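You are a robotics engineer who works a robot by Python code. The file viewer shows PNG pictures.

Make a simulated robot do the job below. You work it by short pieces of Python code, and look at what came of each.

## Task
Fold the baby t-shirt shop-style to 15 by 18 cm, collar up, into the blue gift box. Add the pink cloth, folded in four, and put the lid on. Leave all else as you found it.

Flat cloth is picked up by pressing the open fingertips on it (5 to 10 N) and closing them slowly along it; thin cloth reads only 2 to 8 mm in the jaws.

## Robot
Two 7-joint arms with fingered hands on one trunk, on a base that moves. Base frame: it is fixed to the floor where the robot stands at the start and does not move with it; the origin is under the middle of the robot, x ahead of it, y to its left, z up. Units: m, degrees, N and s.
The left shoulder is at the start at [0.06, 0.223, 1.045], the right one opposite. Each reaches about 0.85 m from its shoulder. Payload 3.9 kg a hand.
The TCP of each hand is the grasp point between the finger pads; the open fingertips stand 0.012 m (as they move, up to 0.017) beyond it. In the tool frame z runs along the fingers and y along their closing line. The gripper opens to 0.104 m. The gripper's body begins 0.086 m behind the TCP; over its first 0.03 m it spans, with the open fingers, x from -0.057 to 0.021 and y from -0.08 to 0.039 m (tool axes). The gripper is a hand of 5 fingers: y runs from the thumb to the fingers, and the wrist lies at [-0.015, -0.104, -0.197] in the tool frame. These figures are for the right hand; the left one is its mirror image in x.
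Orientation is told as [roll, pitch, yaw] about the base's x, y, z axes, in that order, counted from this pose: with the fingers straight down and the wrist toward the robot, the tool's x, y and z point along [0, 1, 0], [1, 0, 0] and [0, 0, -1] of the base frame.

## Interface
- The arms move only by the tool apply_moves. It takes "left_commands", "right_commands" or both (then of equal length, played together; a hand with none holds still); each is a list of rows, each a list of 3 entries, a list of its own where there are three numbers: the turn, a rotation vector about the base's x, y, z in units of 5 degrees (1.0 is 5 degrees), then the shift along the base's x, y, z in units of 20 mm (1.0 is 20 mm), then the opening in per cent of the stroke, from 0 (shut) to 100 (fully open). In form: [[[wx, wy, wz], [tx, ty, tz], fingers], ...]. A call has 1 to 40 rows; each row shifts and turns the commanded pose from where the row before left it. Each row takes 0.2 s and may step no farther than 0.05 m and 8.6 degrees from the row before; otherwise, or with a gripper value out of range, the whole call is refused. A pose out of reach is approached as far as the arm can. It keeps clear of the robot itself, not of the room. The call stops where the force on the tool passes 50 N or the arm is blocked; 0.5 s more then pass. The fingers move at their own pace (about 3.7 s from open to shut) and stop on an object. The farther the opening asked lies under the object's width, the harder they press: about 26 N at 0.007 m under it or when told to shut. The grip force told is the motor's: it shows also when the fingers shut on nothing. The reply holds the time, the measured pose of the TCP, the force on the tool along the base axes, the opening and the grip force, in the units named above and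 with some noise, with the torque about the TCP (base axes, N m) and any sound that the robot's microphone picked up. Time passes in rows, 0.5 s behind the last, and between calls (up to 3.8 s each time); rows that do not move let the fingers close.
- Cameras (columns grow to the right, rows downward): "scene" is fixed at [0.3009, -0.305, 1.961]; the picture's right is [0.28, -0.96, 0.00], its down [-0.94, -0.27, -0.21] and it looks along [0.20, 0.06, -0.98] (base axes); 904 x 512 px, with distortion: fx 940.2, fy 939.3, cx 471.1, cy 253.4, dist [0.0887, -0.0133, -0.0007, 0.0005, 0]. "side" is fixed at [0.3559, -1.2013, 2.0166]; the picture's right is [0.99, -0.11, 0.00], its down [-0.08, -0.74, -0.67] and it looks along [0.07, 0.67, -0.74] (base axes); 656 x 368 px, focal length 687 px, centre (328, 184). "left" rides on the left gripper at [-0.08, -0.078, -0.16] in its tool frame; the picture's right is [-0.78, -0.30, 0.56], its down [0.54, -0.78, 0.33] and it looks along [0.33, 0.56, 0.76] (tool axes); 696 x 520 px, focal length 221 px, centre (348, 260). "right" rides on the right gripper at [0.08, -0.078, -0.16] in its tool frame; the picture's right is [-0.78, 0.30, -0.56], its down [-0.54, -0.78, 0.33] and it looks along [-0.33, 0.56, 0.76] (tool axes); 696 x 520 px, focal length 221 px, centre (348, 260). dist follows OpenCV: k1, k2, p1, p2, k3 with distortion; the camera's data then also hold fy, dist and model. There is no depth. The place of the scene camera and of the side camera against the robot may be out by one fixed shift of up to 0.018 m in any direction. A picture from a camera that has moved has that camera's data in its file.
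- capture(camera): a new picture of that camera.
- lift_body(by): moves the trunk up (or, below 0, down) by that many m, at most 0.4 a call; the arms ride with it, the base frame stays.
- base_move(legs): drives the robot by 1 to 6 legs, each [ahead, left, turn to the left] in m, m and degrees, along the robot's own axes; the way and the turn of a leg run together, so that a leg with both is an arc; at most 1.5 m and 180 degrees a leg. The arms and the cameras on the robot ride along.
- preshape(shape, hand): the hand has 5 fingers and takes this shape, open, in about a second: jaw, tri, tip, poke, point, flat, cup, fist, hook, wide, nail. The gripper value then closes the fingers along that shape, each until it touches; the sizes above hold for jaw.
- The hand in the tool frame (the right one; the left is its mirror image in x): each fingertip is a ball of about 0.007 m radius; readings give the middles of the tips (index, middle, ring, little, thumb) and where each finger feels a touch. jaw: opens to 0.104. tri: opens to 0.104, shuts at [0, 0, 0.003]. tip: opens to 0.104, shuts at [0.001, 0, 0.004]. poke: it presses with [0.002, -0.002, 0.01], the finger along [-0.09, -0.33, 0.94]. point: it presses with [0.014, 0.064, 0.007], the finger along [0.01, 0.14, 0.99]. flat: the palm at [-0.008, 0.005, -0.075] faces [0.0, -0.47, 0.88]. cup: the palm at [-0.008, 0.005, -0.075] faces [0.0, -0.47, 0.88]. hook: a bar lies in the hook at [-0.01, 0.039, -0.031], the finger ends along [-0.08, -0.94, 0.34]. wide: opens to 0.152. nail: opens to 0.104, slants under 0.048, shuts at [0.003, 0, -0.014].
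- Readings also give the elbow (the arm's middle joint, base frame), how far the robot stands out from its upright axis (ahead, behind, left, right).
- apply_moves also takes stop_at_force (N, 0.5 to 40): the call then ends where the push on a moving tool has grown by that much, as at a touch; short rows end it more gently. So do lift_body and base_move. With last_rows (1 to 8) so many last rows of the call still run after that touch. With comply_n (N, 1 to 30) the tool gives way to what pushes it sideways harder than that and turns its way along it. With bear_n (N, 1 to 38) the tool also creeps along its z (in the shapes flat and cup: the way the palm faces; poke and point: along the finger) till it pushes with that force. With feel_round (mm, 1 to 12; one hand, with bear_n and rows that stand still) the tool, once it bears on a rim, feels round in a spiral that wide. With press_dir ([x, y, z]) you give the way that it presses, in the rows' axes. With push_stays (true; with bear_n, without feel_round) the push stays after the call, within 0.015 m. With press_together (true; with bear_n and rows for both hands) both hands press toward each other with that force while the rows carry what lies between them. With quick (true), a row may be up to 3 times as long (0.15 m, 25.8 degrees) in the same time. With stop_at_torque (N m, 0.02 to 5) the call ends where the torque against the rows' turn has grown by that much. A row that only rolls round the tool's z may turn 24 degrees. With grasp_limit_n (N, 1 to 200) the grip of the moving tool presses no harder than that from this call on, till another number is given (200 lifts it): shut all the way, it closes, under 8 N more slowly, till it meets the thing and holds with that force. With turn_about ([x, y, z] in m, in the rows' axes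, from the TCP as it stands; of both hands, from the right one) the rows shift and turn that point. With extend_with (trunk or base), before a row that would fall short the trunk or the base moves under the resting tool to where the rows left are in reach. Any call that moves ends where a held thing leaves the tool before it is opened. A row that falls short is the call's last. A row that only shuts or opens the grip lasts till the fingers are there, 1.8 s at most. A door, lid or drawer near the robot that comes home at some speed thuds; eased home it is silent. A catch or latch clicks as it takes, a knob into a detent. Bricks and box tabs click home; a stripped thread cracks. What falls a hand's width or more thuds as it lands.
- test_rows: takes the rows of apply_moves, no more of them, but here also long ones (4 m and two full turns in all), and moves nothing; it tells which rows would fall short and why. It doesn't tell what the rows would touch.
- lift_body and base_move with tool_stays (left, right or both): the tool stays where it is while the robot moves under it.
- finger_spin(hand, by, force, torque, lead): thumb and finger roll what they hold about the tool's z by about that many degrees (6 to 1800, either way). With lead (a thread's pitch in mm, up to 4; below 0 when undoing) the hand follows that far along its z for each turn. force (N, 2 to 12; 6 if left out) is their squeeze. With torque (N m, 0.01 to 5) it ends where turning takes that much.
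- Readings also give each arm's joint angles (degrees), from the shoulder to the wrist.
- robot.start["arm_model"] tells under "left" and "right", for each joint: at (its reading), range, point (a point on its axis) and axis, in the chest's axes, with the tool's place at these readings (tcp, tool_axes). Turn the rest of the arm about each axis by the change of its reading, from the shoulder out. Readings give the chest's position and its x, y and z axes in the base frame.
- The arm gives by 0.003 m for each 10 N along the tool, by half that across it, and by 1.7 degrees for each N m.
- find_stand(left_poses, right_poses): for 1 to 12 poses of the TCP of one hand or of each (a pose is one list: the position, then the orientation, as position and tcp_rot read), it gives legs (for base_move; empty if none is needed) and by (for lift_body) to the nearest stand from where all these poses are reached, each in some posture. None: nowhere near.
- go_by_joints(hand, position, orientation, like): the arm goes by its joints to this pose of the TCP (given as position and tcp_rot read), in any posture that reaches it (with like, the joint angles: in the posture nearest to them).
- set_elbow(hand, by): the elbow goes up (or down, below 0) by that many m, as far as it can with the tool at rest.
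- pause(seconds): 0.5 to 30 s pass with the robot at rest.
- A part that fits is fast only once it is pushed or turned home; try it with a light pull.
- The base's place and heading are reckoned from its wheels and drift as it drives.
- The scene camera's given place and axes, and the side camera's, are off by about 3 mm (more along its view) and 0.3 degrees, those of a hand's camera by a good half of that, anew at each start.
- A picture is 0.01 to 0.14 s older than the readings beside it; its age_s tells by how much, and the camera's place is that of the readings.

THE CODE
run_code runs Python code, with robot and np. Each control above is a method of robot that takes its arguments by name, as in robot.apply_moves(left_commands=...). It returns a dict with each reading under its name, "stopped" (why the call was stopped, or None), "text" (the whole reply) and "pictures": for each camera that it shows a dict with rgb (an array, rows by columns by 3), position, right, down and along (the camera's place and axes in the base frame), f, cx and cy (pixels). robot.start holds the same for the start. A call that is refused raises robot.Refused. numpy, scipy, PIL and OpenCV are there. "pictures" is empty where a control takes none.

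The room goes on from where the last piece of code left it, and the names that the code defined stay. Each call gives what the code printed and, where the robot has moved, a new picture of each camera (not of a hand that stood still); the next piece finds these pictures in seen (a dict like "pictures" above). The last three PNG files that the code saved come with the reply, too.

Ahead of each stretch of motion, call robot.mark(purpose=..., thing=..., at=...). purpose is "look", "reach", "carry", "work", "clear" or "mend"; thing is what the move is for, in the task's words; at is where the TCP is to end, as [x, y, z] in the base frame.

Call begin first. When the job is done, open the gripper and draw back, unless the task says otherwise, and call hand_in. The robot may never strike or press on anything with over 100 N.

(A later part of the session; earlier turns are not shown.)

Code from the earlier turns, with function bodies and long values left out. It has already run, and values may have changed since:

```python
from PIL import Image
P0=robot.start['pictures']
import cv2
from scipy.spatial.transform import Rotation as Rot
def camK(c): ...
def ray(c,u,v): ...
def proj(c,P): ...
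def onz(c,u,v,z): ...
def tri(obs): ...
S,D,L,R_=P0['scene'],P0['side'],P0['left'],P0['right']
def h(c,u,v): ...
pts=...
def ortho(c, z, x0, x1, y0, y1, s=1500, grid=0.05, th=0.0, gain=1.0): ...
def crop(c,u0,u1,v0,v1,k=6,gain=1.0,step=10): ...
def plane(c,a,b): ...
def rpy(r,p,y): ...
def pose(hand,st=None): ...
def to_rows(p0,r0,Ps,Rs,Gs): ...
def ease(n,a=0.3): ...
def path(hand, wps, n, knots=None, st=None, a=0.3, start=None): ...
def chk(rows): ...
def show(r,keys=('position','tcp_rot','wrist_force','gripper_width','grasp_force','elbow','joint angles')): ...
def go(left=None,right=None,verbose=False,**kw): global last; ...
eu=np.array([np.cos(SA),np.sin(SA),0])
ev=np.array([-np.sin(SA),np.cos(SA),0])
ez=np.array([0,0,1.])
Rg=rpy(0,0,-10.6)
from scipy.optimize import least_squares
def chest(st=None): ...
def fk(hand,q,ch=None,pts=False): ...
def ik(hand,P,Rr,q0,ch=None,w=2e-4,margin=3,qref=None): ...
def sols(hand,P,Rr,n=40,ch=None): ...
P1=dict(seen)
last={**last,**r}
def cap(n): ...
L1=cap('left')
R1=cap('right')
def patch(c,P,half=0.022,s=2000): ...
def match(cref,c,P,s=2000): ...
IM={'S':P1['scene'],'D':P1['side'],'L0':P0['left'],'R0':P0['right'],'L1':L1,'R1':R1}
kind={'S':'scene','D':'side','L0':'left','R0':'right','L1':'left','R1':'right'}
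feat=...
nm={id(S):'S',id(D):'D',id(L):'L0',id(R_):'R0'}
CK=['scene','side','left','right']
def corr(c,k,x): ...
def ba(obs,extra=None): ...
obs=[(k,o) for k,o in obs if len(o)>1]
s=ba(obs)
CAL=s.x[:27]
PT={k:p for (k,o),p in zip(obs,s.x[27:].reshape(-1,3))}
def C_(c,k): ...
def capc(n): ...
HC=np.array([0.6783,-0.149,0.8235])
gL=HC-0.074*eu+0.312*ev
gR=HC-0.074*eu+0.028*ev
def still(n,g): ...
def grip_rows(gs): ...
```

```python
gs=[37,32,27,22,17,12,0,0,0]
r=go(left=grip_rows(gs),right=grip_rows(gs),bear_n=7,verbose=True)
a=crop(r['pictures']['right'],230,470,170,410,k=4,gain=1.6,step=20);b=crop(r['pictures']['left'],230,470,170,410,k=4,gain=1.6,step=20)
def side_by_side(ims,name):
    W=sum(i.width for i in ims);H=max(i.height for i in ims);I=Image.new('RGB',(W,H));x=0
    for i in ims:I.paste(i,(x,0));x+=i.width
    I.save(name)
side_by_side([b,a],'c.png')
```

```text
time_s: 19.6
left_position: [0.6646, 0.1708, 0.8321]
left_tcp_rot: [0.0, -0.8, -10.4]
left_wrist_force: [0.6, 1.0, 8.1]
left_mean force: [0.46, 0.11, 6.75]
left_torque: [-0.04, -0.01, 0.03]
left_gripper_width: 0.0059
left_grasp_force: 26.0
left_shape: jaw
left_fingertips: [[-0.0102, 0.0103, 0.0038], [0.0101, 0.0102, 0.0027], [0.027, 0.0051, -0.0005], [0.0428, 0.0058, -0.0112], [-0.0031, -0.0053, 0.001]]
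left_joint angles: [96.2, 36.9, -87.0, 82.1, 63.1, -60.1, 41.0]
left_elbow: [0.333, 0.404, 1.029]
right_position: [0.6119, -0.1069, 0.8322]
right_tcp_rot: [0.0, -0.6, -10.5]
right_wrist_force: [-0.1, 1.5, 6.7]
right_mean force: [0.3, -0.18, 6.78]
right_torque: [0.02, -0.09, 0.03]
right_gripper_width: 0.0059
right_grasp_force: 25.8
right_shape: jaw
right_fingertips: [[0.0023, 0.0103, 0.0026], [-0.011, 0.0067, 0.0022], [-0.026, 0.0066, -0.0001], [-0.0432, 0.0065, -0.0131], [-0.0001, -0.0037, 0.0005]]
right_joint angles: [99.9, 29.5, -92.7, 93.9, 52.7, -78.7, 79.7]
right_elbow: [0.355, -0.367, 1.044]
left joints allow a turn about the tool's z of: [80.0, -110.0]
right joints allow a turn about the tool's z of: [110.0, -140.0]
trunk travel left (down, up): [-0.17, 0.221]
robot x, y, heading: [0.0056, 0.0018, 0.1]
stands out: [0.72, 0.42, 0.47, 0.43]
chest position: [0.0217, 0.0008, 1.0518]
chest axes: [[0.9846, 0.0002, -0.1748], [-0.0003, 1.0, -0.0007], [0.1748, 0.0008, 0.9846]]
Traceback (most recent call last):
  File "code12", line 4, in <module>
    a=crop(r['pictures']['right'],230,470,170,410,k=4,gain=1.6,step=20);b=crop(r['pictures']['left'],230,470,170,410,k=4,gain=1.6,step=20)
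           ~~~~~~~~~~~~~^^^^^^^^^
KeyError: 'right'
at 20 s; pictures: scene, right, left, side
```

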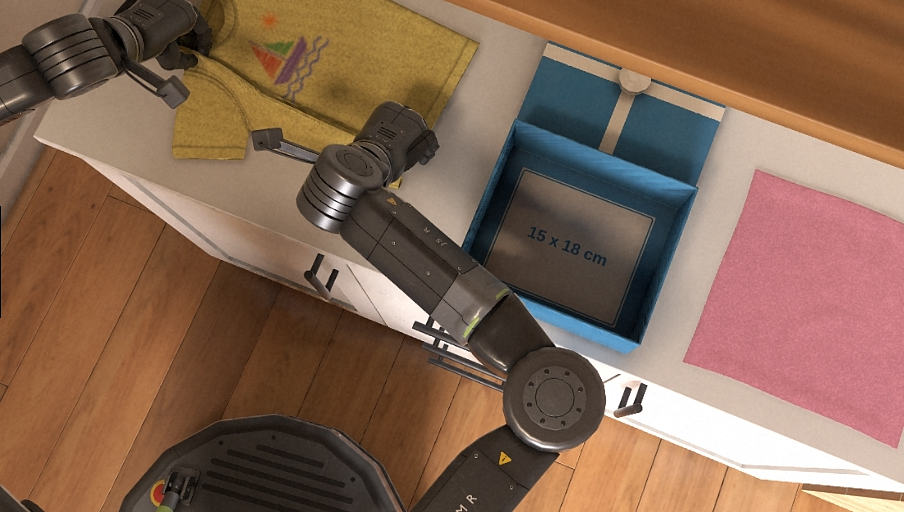

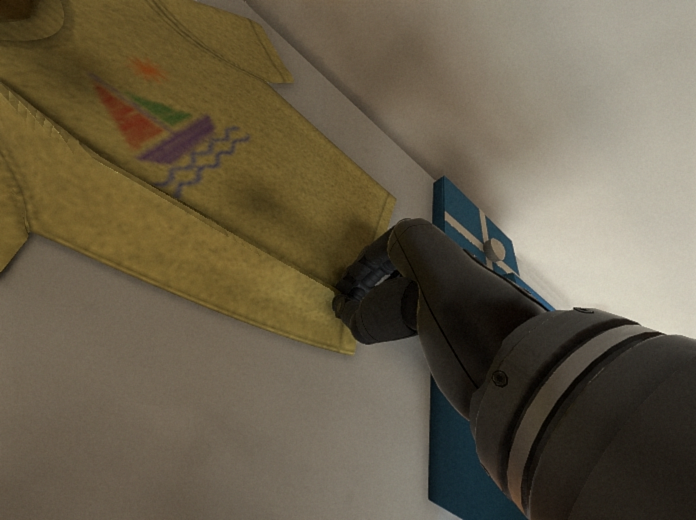

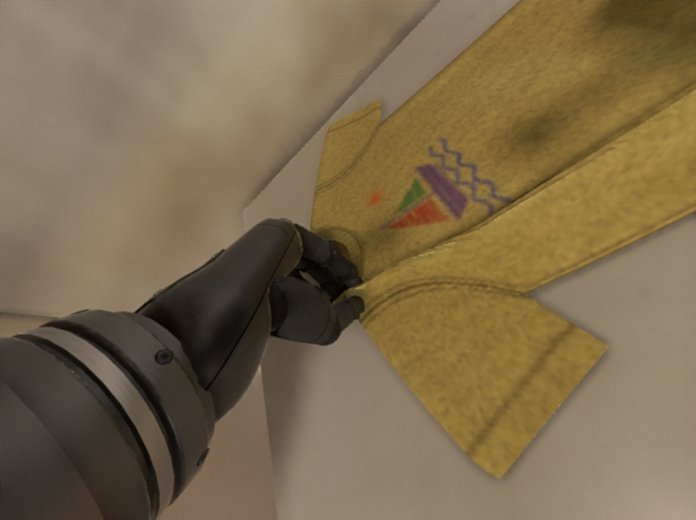

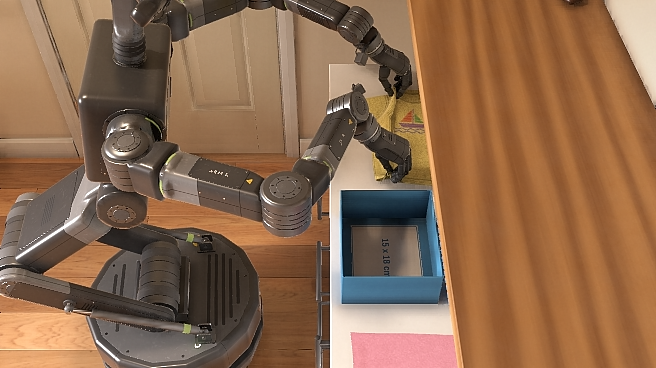

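```python
def side_by_side(ims,name):
    W=sum(i.width for i in ims);H=max(i.height for i in ims);I=Image.new('RGB',(W,H));x=0
    for i in ims:I.paste(i,(x,0));x+=i.width
    I.save(name)
ZT=0.820
Sc=C_(P1['scene'],'scene')
e1,e2=onz(Sc,33,136,ZT),onz(Sc,700,411,ZT);print(e1,e2,np.degrees(np.arctan2(*(e1-e2)[:2])))
CA=-6.4;TH=np.radians(CA);cu=np.array([np.cos(TH),np.sin(TH),0]);cv=np.array([-np.sin(TH),np.cos(TH),0])
def W(u,v,z): return u*cu+v*cv+z*ez
def U(p): p=np.array(p);return np.array([p@cu,p@cv,p[2]])
print('edge',U(e1),U(e2));[print(k,U(PT[k])) for k in PT if k[:3] in('box','lid','kno','pin')]
uL,uR=U(last['left_position']),U(last['right_position']);print(uL,uR)
sep=np.linalg.norm(uL-uR);vm=(uL[1]+uR[1])/2;vL,vR=vm+sep/2+0.0005,vm-sep/2-0.0005;print(sep,vL,vR)
def lift(u0,v0,v):
    return [(W(u0,v0,0.89),rpy(0,-2,-10.3),0),(W(0.61,(v0+v)/2,1.0),rpy(0,-11,-8.3),0),(W(0.535,v,1.12),rpy(0,-20,CA),0)]
lw=path('left',lift(uL[0],uL[1],vL)[:1]+[(W(0.615,(uL[1]+vL)/2,1.0),rpy(0,-11,-8.3),0)]+lift(0,0,vL)[2:],22,knots=[0,.2,.57,1])
rw=path('right',lift(uR[0],uR[1],vR)[:1]+[(W(0.605,(uR[1]+vR)/2,1.0),rpy(0,-11,-8.3),0)]+lift(0,0,vR)[2:],22,knots=[0,.2,.57,1])
print(chk(lw),chk(rw));t=robot.test_rows(left_commands=lw,right_commands=rw);print(t['text'])
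if 'fall short' not in t['text']:
    robot.mark(purpose='work',thing='baby t-shirt',at=list(map(float,W(0.535,vL,1.12))))
    r=go(left=lw,right=rw)
```

```text
[0.5125 0.326  0.82  ] [ 0.412  -0.5517  0.82  ] 6.535023986411975
edge [0.473  0.3811 0.82  ] [ 0.4709 -0.5023  0.82  ]
box top NL [ 0.4998 -0.1751  0.9161]
box top FL [ 0.6932 -0.1736  0.9141]
box top NR [ 0.5011 -0.3984  0.916 ]
box top FR [ 0.6941 -0.3969  0.9147]
box bot NL [ 0.4982 -0.1745  0.826 ]
box bot NR [ 0.5015 -0.399   0.8237]
knob [ 0.8136 -0.2841  0.864 ]
pink NL [ 0.5186 -0.4636  0.822 ]
lid FL [ 0.9224 -0.1662  0.8421]
lid FR [ 0.9085 -0.3944  0.8519]
[0.6414 0.2438 0.8321] [ 0.62   -0.038   0.8322]
0.28265631073797026 0.24472408636685342 -0.03893222437111685
(np.float64(0.022), np.float64(1.93)) (np.float64(0.0212), np.float64(1.91))
every row is in reach
left fingertips at the last pose, as now bent (base frame): [[0.567, 0.171, 1.114], [0.569, 0.192, 1.115], [0.565, 0.209, 1.116], [0.564, 0.225, 1.128], [0.553, 0.18, 1.112]]
right fingertips at the last pose, as now bent (base frame): [[0.538, -0.099, 1.116], [0.533, -0.112, 1.116], [0.529, -0.127, 1.117], [0.525, -0.143, 1.129], [0.524, -0.1, 1.114]]
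t 24.4 stopped None
  left {'position': [0.5576, 0.1829, 1.1148], 'tcp_rot': [0.0, -19.1, -6.9], 'wrist_force': [-0.5, -0.4, -0.3], 'gripper_width': 0.0049, 'grasp_force': 25.9, 'elbow': [0.272, 0.458, 1.131], 'joint angles': [120.8, 49.0, -73.1, 108.1, 68.5, -82.1, 52.1]}
  right {'position': [0.5271, -0.0999, 1.115], 'tcp_rot': [-0.1, -19.6, -6.5], 'wrist_force': [-0.1, 0.6, -0.1], 'gripper_width': 0.0054, 'grasp_force': 26.1, 'elbow': [0.315, -0.382, 1.177], 'joint angles': [126.6, 32.5, -77.9, 110.3, 63.3, -99.2, 77.6]}
at 24 s; pictures: scene, right, left, side
```

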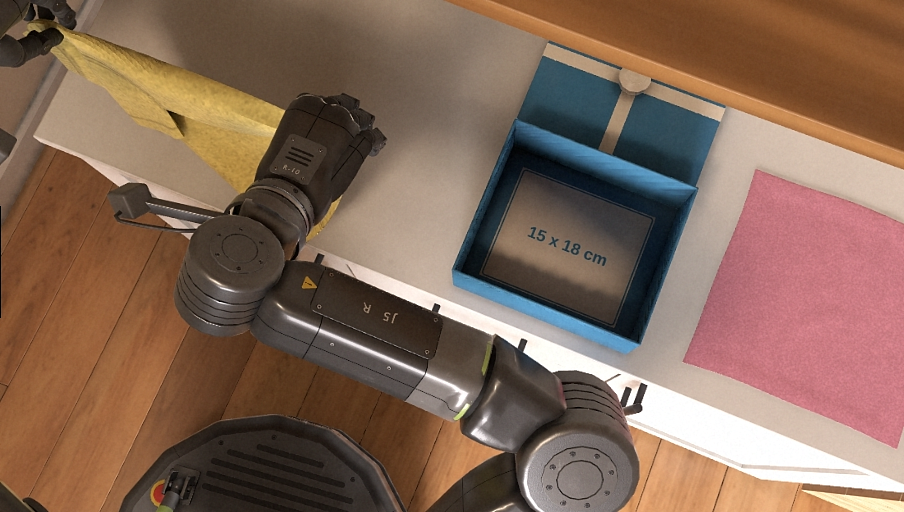

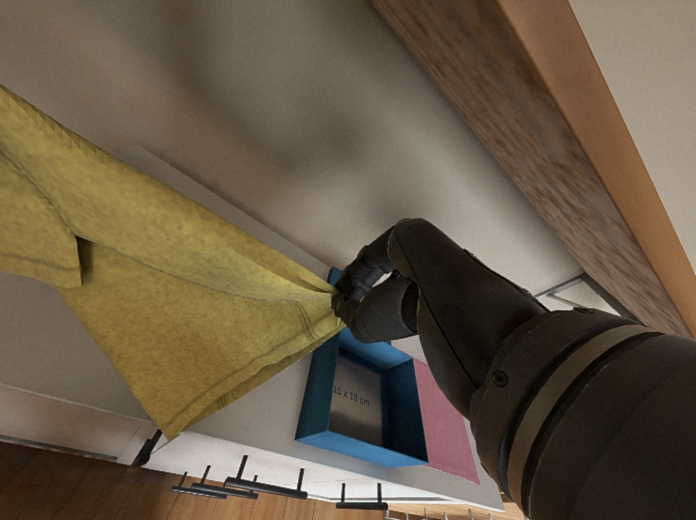

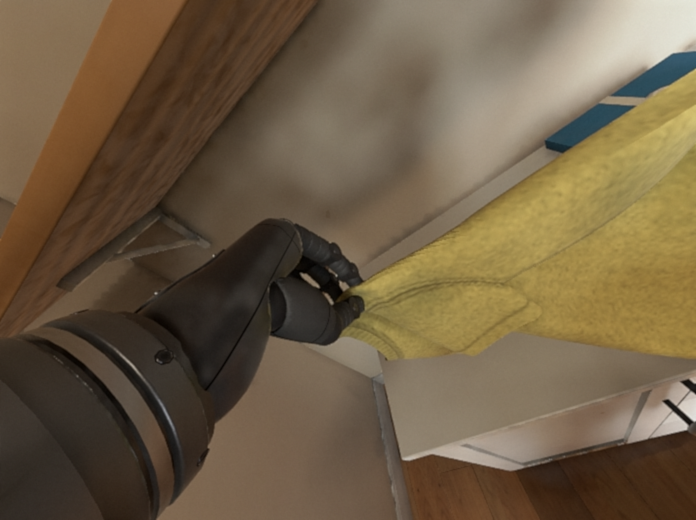

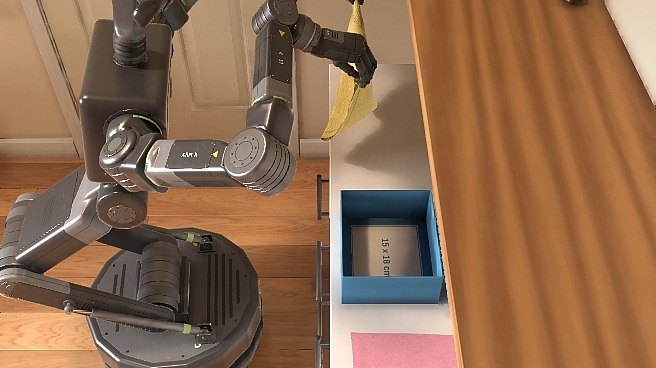

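```python
def snap():
    return {n:capc(n) for n in ('scene','side','left','right')}
Q=snap()
crop(Q['side'],290,410,0,160,k=7,step=20).save('a.png')
crop(Q['scene'],0,420,0,270,k=4,step=20).save('b.png')
side_by_side([crop(Q['left'],300,696,60,460,k=2,step=40,gain=1.2),crop(Q['right'],0,400,60,460,k=2,step=40,gain=1.2)],'c.png')
```

```text
at 25 s; pictures: a.png, b.png, c.png
```

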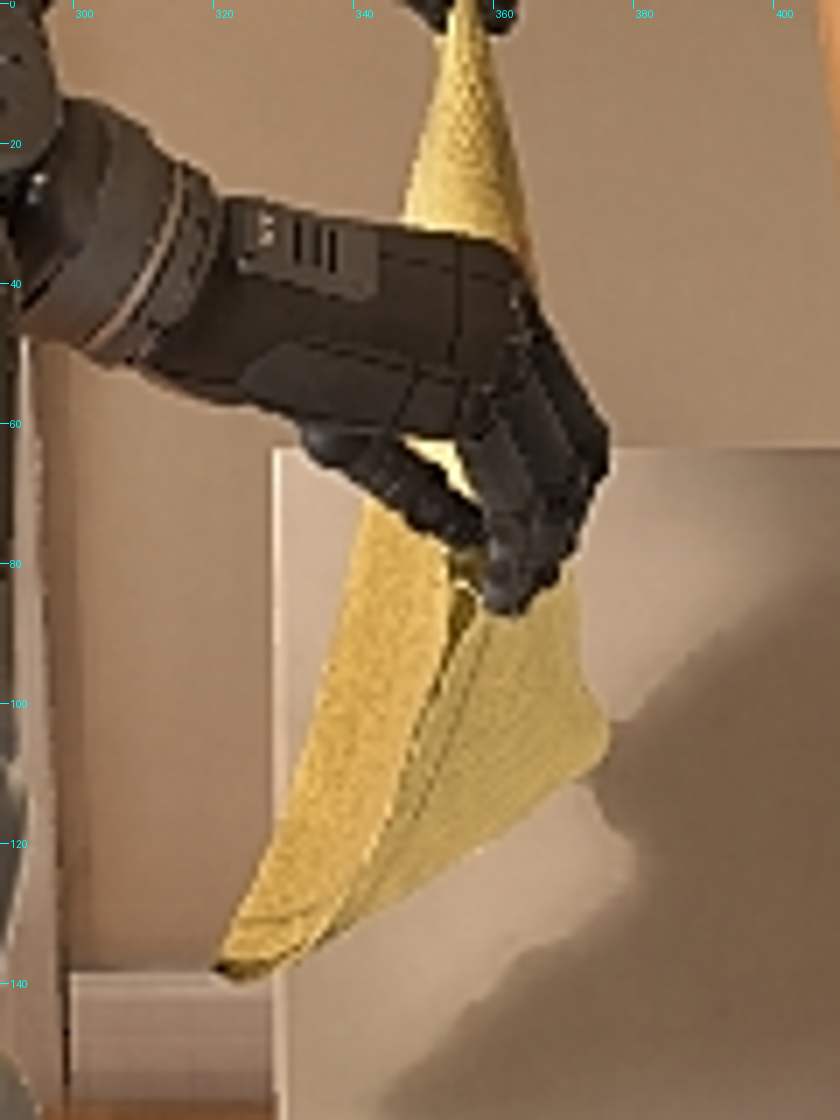

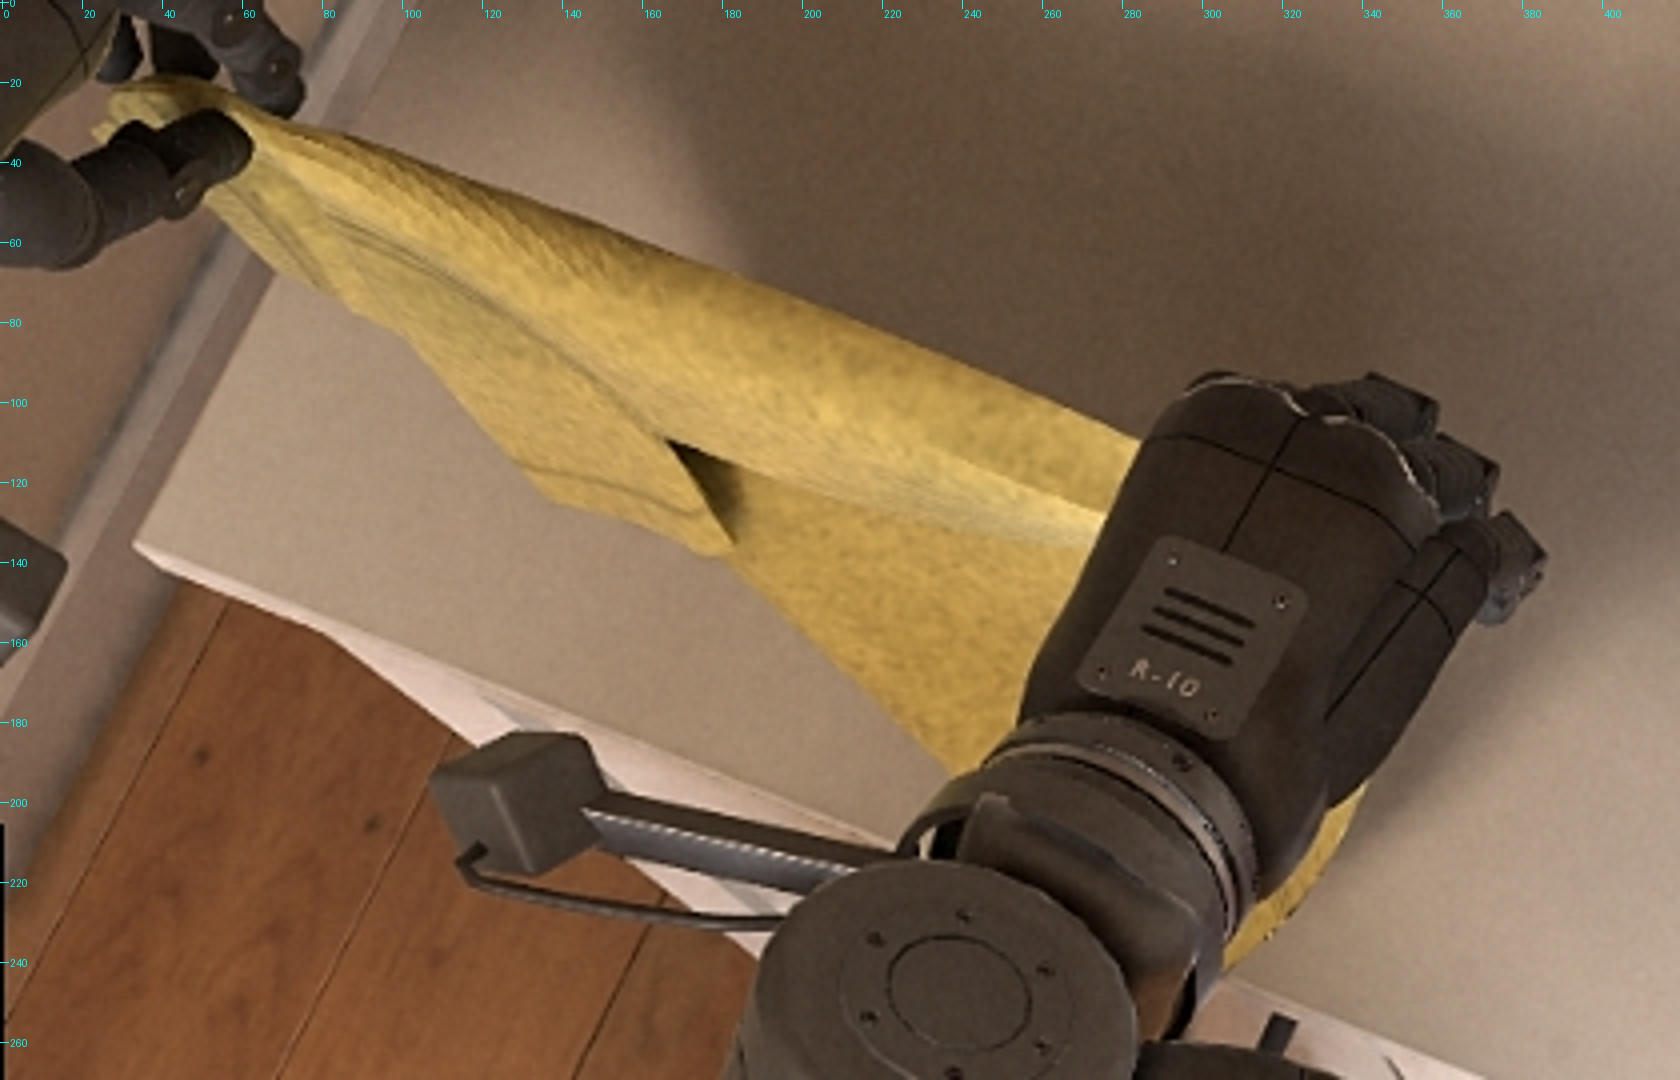

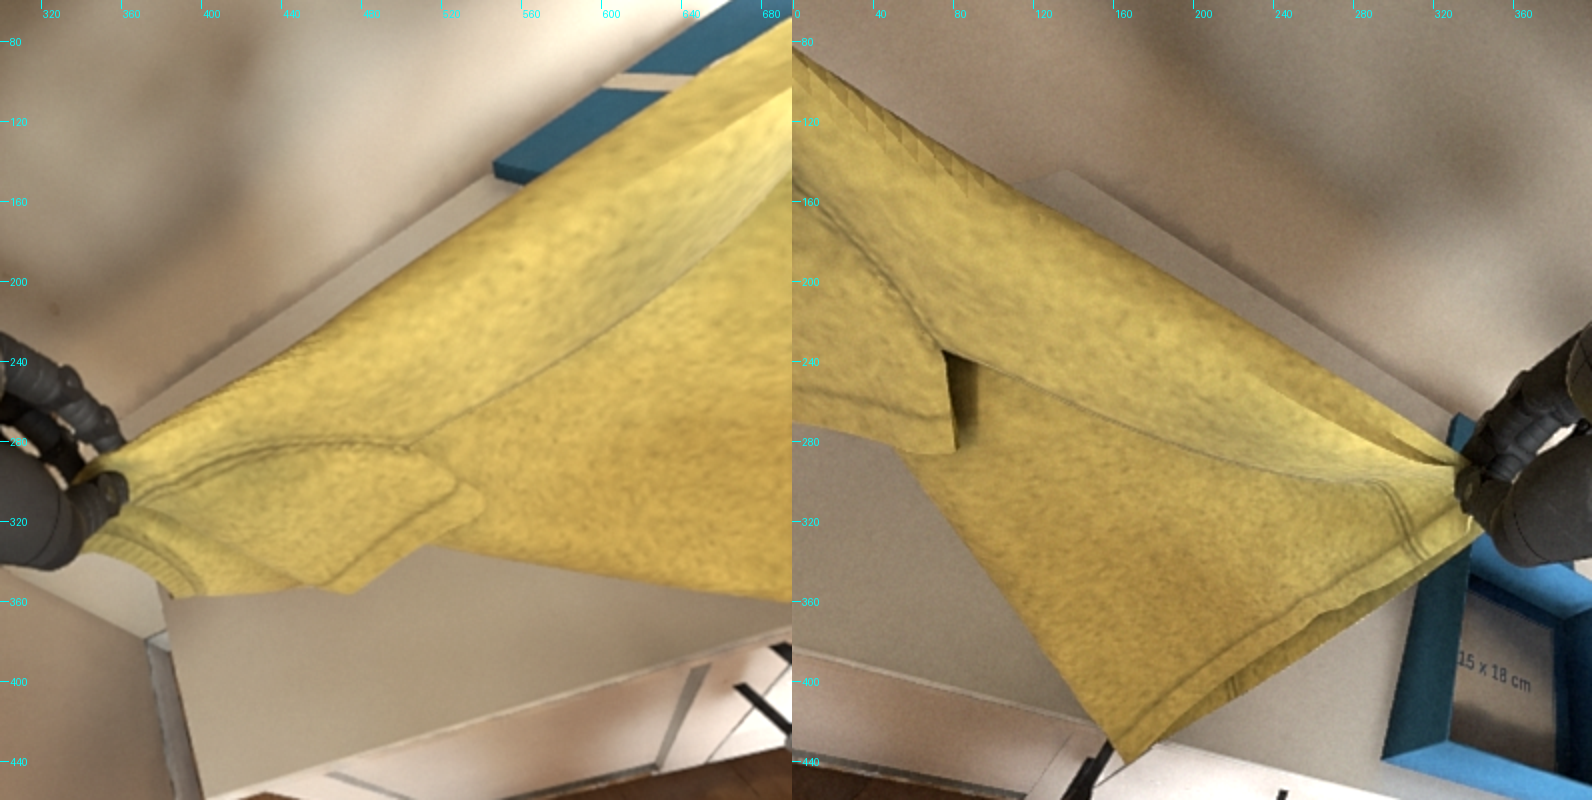

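```python
def T(*o):
    p,e=tri([(Q[n],u,v) for n,u,v in o]);return U(p),np.round(e,4)
print('far hem corner',T(('right',167,441),('side',320.5,138)))
print('near pit',T(('right',76,235),('left',503,282),('scene',166,109)))
print('near sleeve low corner',T(('right',82,285),('left',543,316),('scene',182,137)))
print('near sleeve tip',T(('left',476,356),('scene',137,125)))
for z in (0.82,0.84,0.86,0.88): print(z,U(onz(Q['side'],376.5,104,z)),U(onz(Q['side'],370,80,z)))
print('far neck pt ray',[U(onz(Q['left'],386,358,z)) for z in(1.02,1.0,0.98)])
r=robot.pause(seconds=1.0);Q2=snap()
side_by_side([crop(Q['side'],290,410,0,160,k=5,step=20),crop(Q2['side'],290,410,0,160,k=5,step=20)],'a.png')
```

```text
far hem corner (array([0.4537, 0.0072, 0.893 ]), array([0.0001, 0.0001]))
near pit (array([0.5156, 0.1368, 1.0631]), array([0.0004, 0.0003, 0.0005]))
near sleeve low corner (array([0.5027, 0.1259, 1.0233]), array([0.0031, 0.0034, 0.0004]))
near sleeve tip (array([0.5028, 0.1886, 0.9926]), array([0.0001, 0.0001]))
0.82 [0.5974 0.2126 0.82  ] [0.5839 0.3112 0.82  ]
0.84 [0.5954 0.1896 0.84  ] [0.5821 0.2866 0.84  ]
0.86 [0.5934 0.1666 0.86  ] [0.5803 0.2619 0.86  ]
0.88 [0.5914 0.1436 0.88  ] [0.5786 0.2372 0.88  ]
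far neck pt ray [array([0.5246, 0.2699, 1.02  ]), array([0.5355, 0.2795, 1.    ]), array([0.5464, 0.2892, 0.98  ])]
at 26 s; pictures: scene, side, a.png
```

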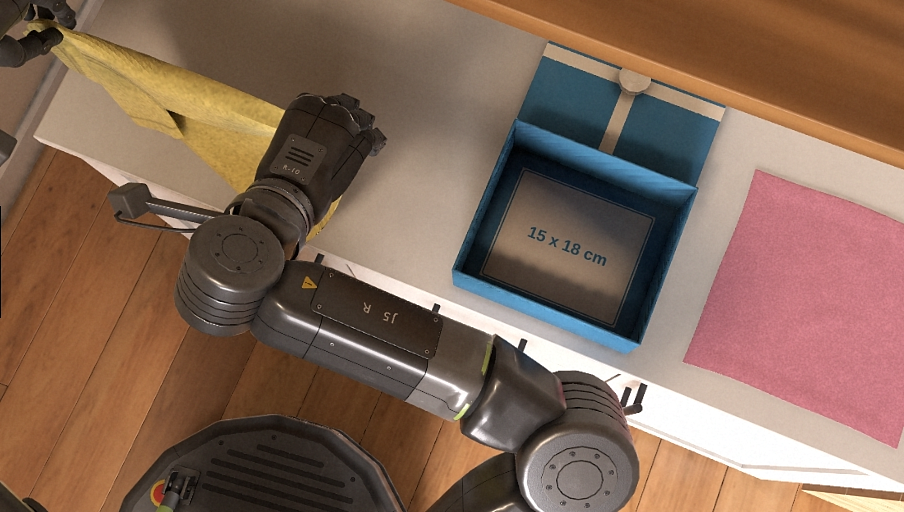

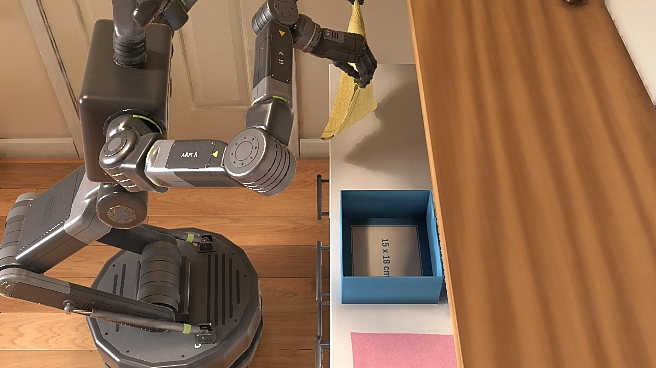

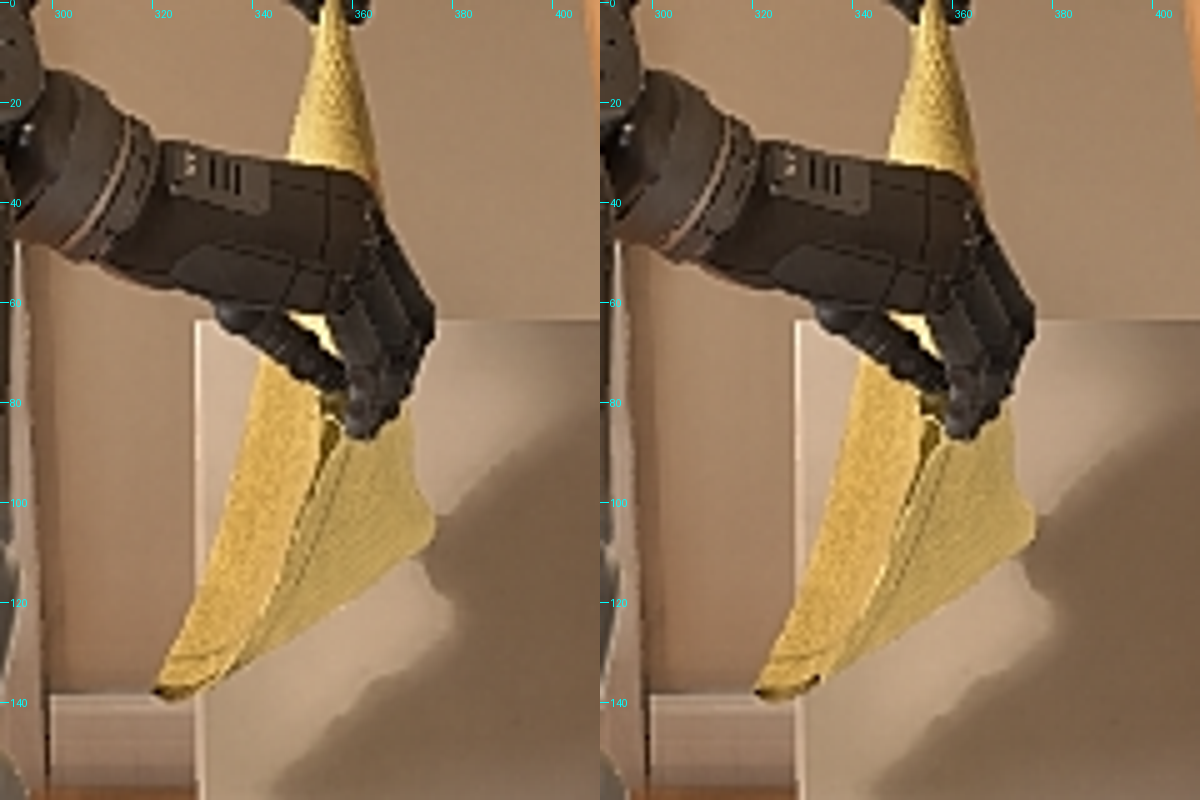

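```python
def avgcap(n,k=4):
    cs=[cap(n) for _ in range(k)];c=dict(cs[-1]);c['rgb']=np.mean([x['rgb'] for x in cs],0).astype(np.uint8);return C_(c,n)
Q={n:avgcap(n) for n in('scene','side','left','right')}
crop(Q['right'],140,380,240,460,k=6,step=20,gain=1.5).save('a.png')
crop(Q['left'],310,570,230,390,k=6,step=20,gain=1.3).save('b.png')
crop(Q['side'],312,385,62,146,k=14,step=10).save('c.png')
```

```text
at 26 s; pictures: a.png, b.png, c.png
```

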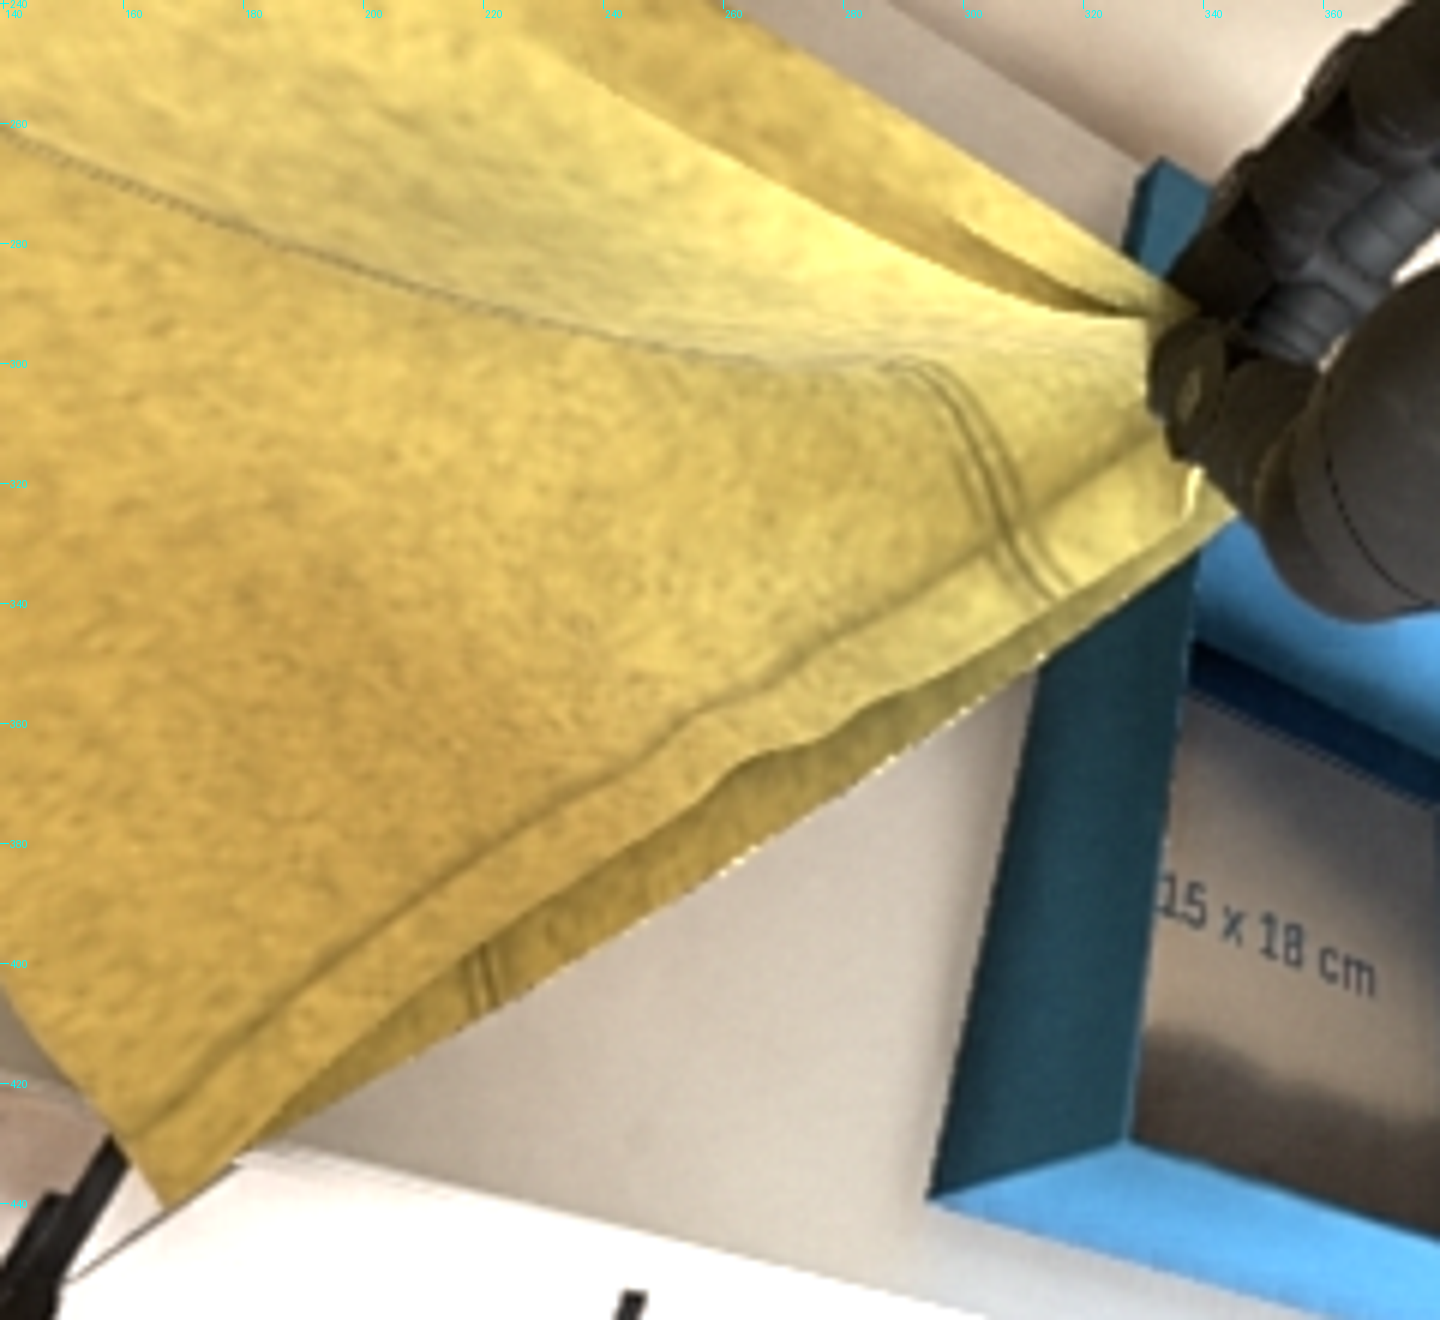

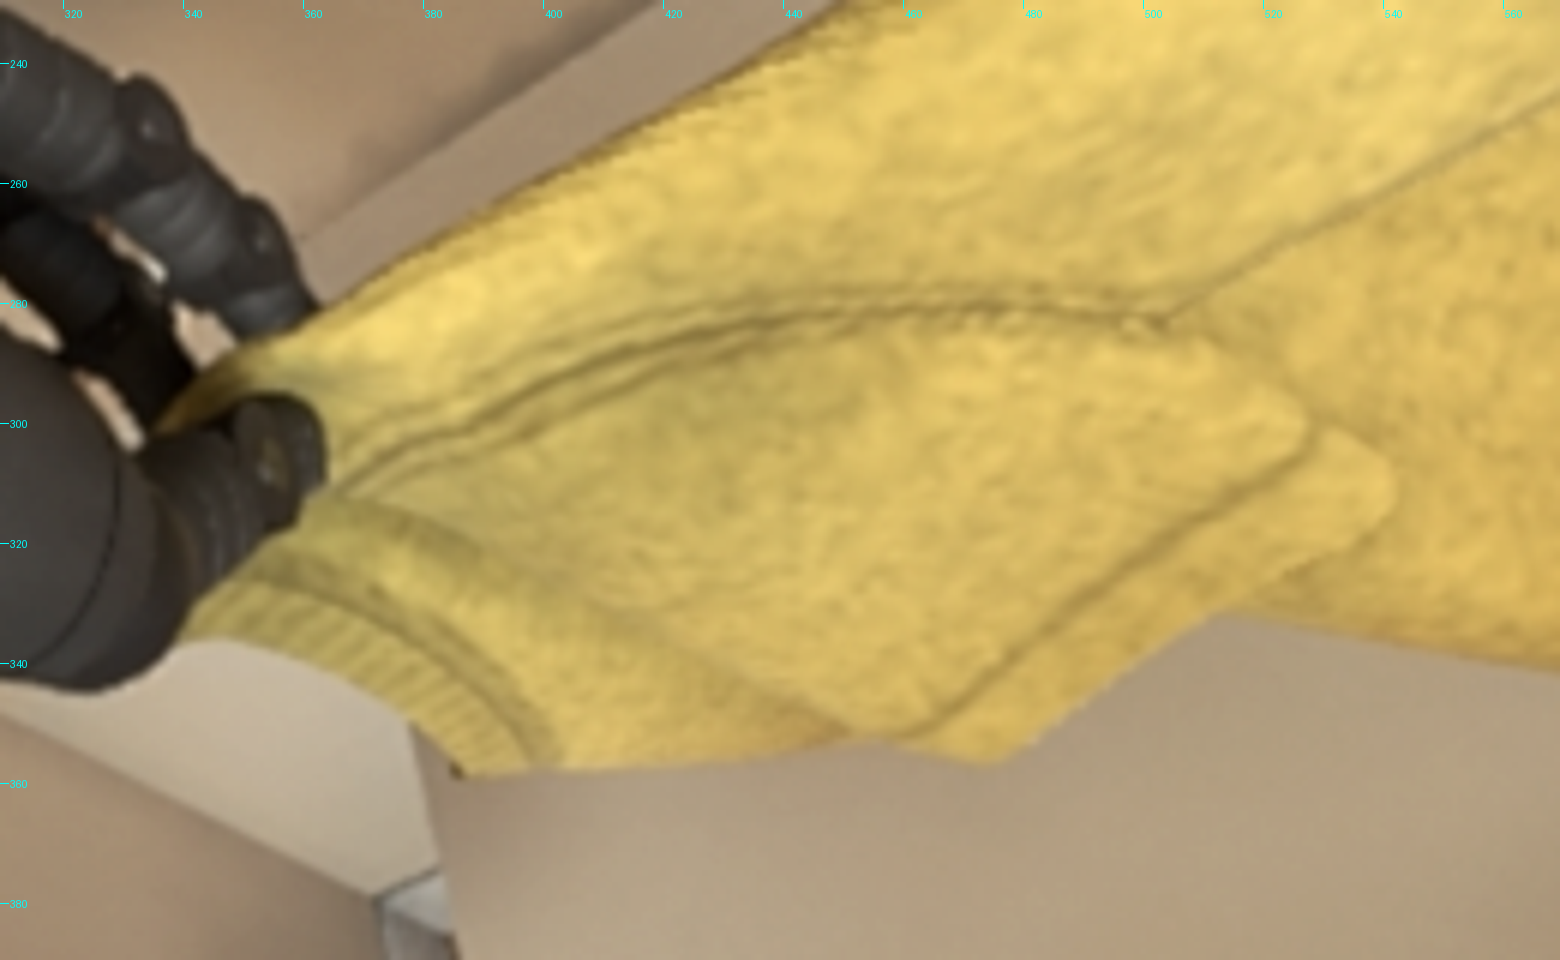

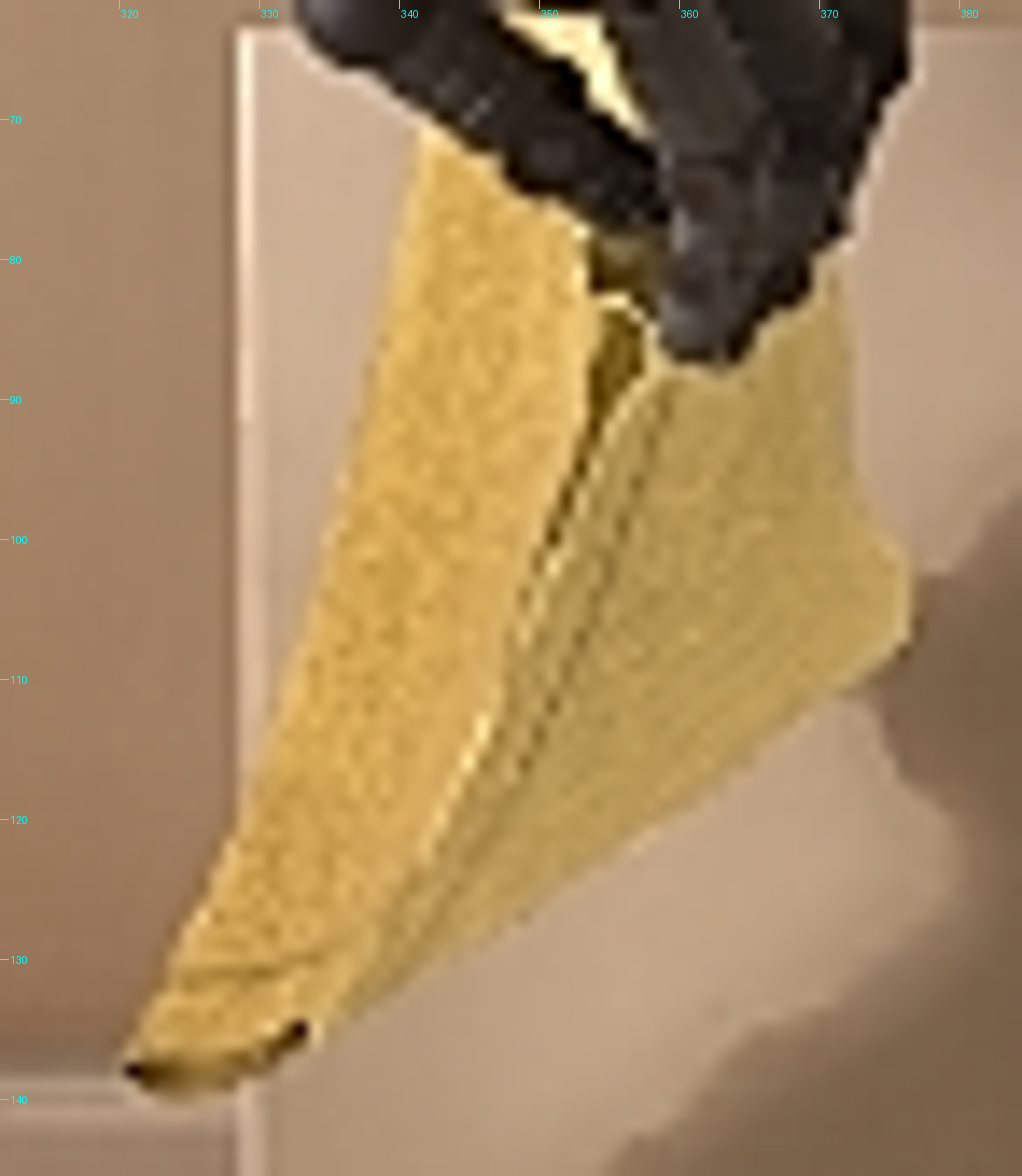

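```python
def both(wps,n,knots=None,vs=None,a=0.3):
    vs=vs or (vL,vR)
    return [path(hd,[(W(u,v,z),rpy(0,p,CA),g) for u,z,p,g in wps],n,knots,a=a) for hd,v in zip(('left','right'),vs)]
wps=[(0.44,1.105,-22,0),(0.395,1.06,-24,0),(0.41,1.02,-22,0),(0.52,0.965,-15,0),(0.665,0.895,-5,0)]
lw,rw=both(wps,30,a=0.2)
print(chk(lw),chk(rw));t=robot.test_rows(left_commands=lw,right_commands=rw);print(t['text'])
for hnd,v in(('left',vL),('right',vR)):
    q=last[hnd+'_joint angles']
    for u,z,p,g in wps:
        q,e,er=ik(hnd,W(u,v,z),rpy(0,p,CA),q);J=fk(hnd,q,pts=True)[2];print(hnd,np.round(q),round(e,4),J[3],J[5])
print('door handle',U(tri([(C_(P0['right'],'right'),125,190),(C_(P0['scene'],'scene'),309,274)])[0]))
```

```text
(np.float64(0.0229), np.float64(1.26)) (np.float64(0.0231), np.float64(1.26))
every row is in reach
left fingertips at the last pose, as now bent (base frame): [[0.697, 0.158, 0.892], [0.699, 0.179, 0.892], [0.695, 0.195, 0.895], [0.698, 0.21, 0.908], [0.683, 0.166, 0.893]]
right fingertips at the last pose, as now bent (base frame): [[0.669, -0.111, 0.893], [0.662, -0.124, 0.894], [0.658, -0.14, 0.896], [0.657, -0.156, 0.908], [0.654, -0.111, 0.895]]
left [124.  59. -70. 128.  72. -88.  62.] 0.0 [0.2295 0.4959 1.124 ] [0.2965 0.228  1.2488]
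left [123.  66. -71. 141.  70. -86.  69.] 0.0053 [0.1994 0.5165 1.1077] [0.2528 0.2339 1.2033]
left [119.  66. -77. 141.  64. -82.  70.] 0.0076 [0.2034 0.5168 1.0969] [0.2759 0.2318 1.1706]
left [110.  55. -85. 121.  56. -73.  64.] 0.0 [0.2604 0.4842 1.0796] [0.3947 0.217  1.1285]
left [102.  35. -87.  80.  63. -63.  44.] 0.0 [0.3418 0.3959 1.0563] [0.5693 0.1974 1.0824]
right [ 131.   32.  -74.  127.   71. -109.   93.] 0.0 [ 0.3061 -0.3788  1.1965] [ 0.2616 -0.0837  1.2488]
right [ 132.   30.  -78.  139.   73. -112.  108.] 0.0 [ 0.3084 -0.3652  1.2061] [ 0.212  -0.0781  1.1978]
right [ 127.   31.  -83.  141.   67. -110.  109.] 0.0 [ 0.3203 -0.3695  1.1815] [ 0.2318 -0.0803  1.1638]
right [118.  36. -92. 123.  55. -92.  93.] 0.0 [ 0.326  -0.3958  1.1294] [ 0.3597 -0.0947  1.1285]
right [108.  29. -95.  87.  58. -73.  71.] 0.0 [ 0.3564 -0.3595  1.0835] [ 0.5343 -0.1143  1.0824]
door handle [0.4506 0.0089 0.7574]
at 26 s; pictures: scene, side
```

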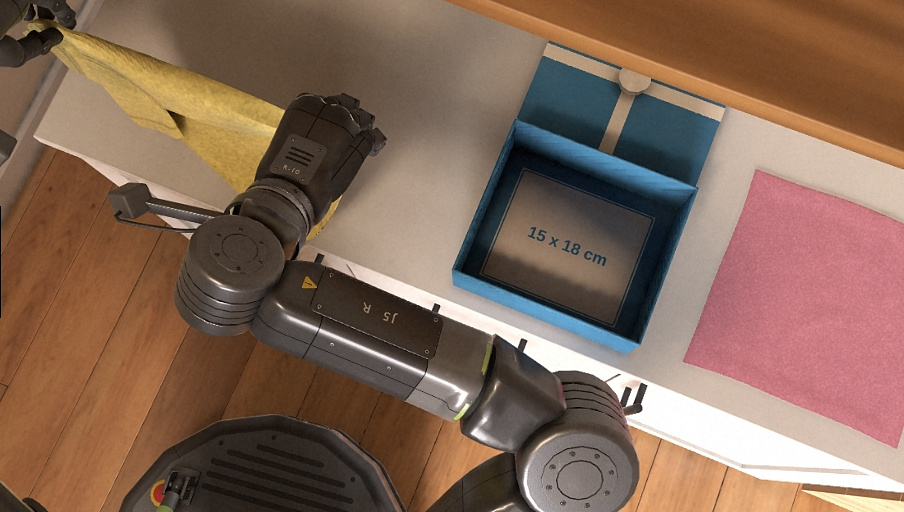

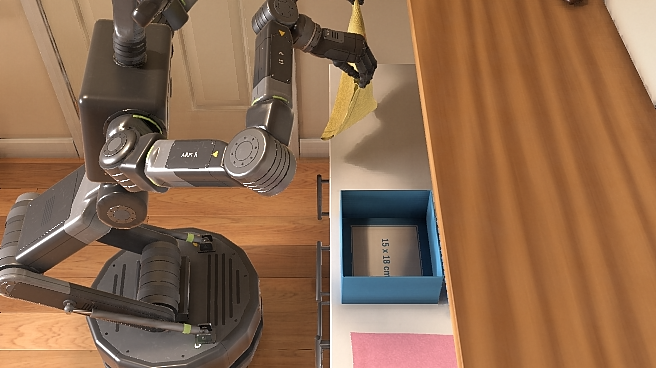

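```python
wps=[(0.445,1.11,-20,0),(0.405,1.075,-18,0),(0.42,1.04,-17,0),(0.50,1.025,-14,0),(0.60,0.98,-8,0),(0.665,0.91,-3,0)]
lw,rw=both(wps,32,a=0.18)
print(chk(lw),chk(rw));t=robot.test_rows(left_commands=lw,right_commands=rw);print(t['text'][:200])
if 'fall short' not in t['text']:
    robot.mark(purpose='work',thing='baby t-shirt',at=list(map(float,W(0.665,vL,0.91))))
    r=go(left=lw,right=rw)
```

```text
(np.float64(0.0206), np.float64(1.04)) (np.float64(0.0208), np.float64(1.04))
every row is in reach
left fingertips at the last pose, as now bent (base frame): [[0.697, 0.158, 0.906], [0.698, 0.179, 0.906], [0.695, 0.195, 0.91], [0.698, 0.21, 0.922], [0.683, 0.167, 0.908]]
righ
t 32.6 stopped None
  left {'position': [0.6884, 0.169, 0.9101], 'tcp_rot': [0.3, -3.5, -6.3], 'wrist_force': [-0.3, 0.0, 0.3], 'gripper_width': 0.0046, 'grasp_force': 25.7, 'elbow': [0.342, 0.39, 1.062], 'joint angles': [102.9, 34.0, -84.2, 78.0, 64.6, -66.2, 41.7]}
  right {'position': [0.6568, -0.1129, 0.9101], 'tcp_rot': [0.0, -3.3, -6.4], 'wrist_force': [0.1, 0.0, -0.1], 'gripper_width': 0.0054, 'grasp_force': 26.7, 'elbow': [0.352, -0.356, 1.114], 'joint angles': [113.9, 27.3, -100.5, 84.9, 64.9, -70.2, 70.3]}
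at 33 s; pictures: scene, right, left, side
```

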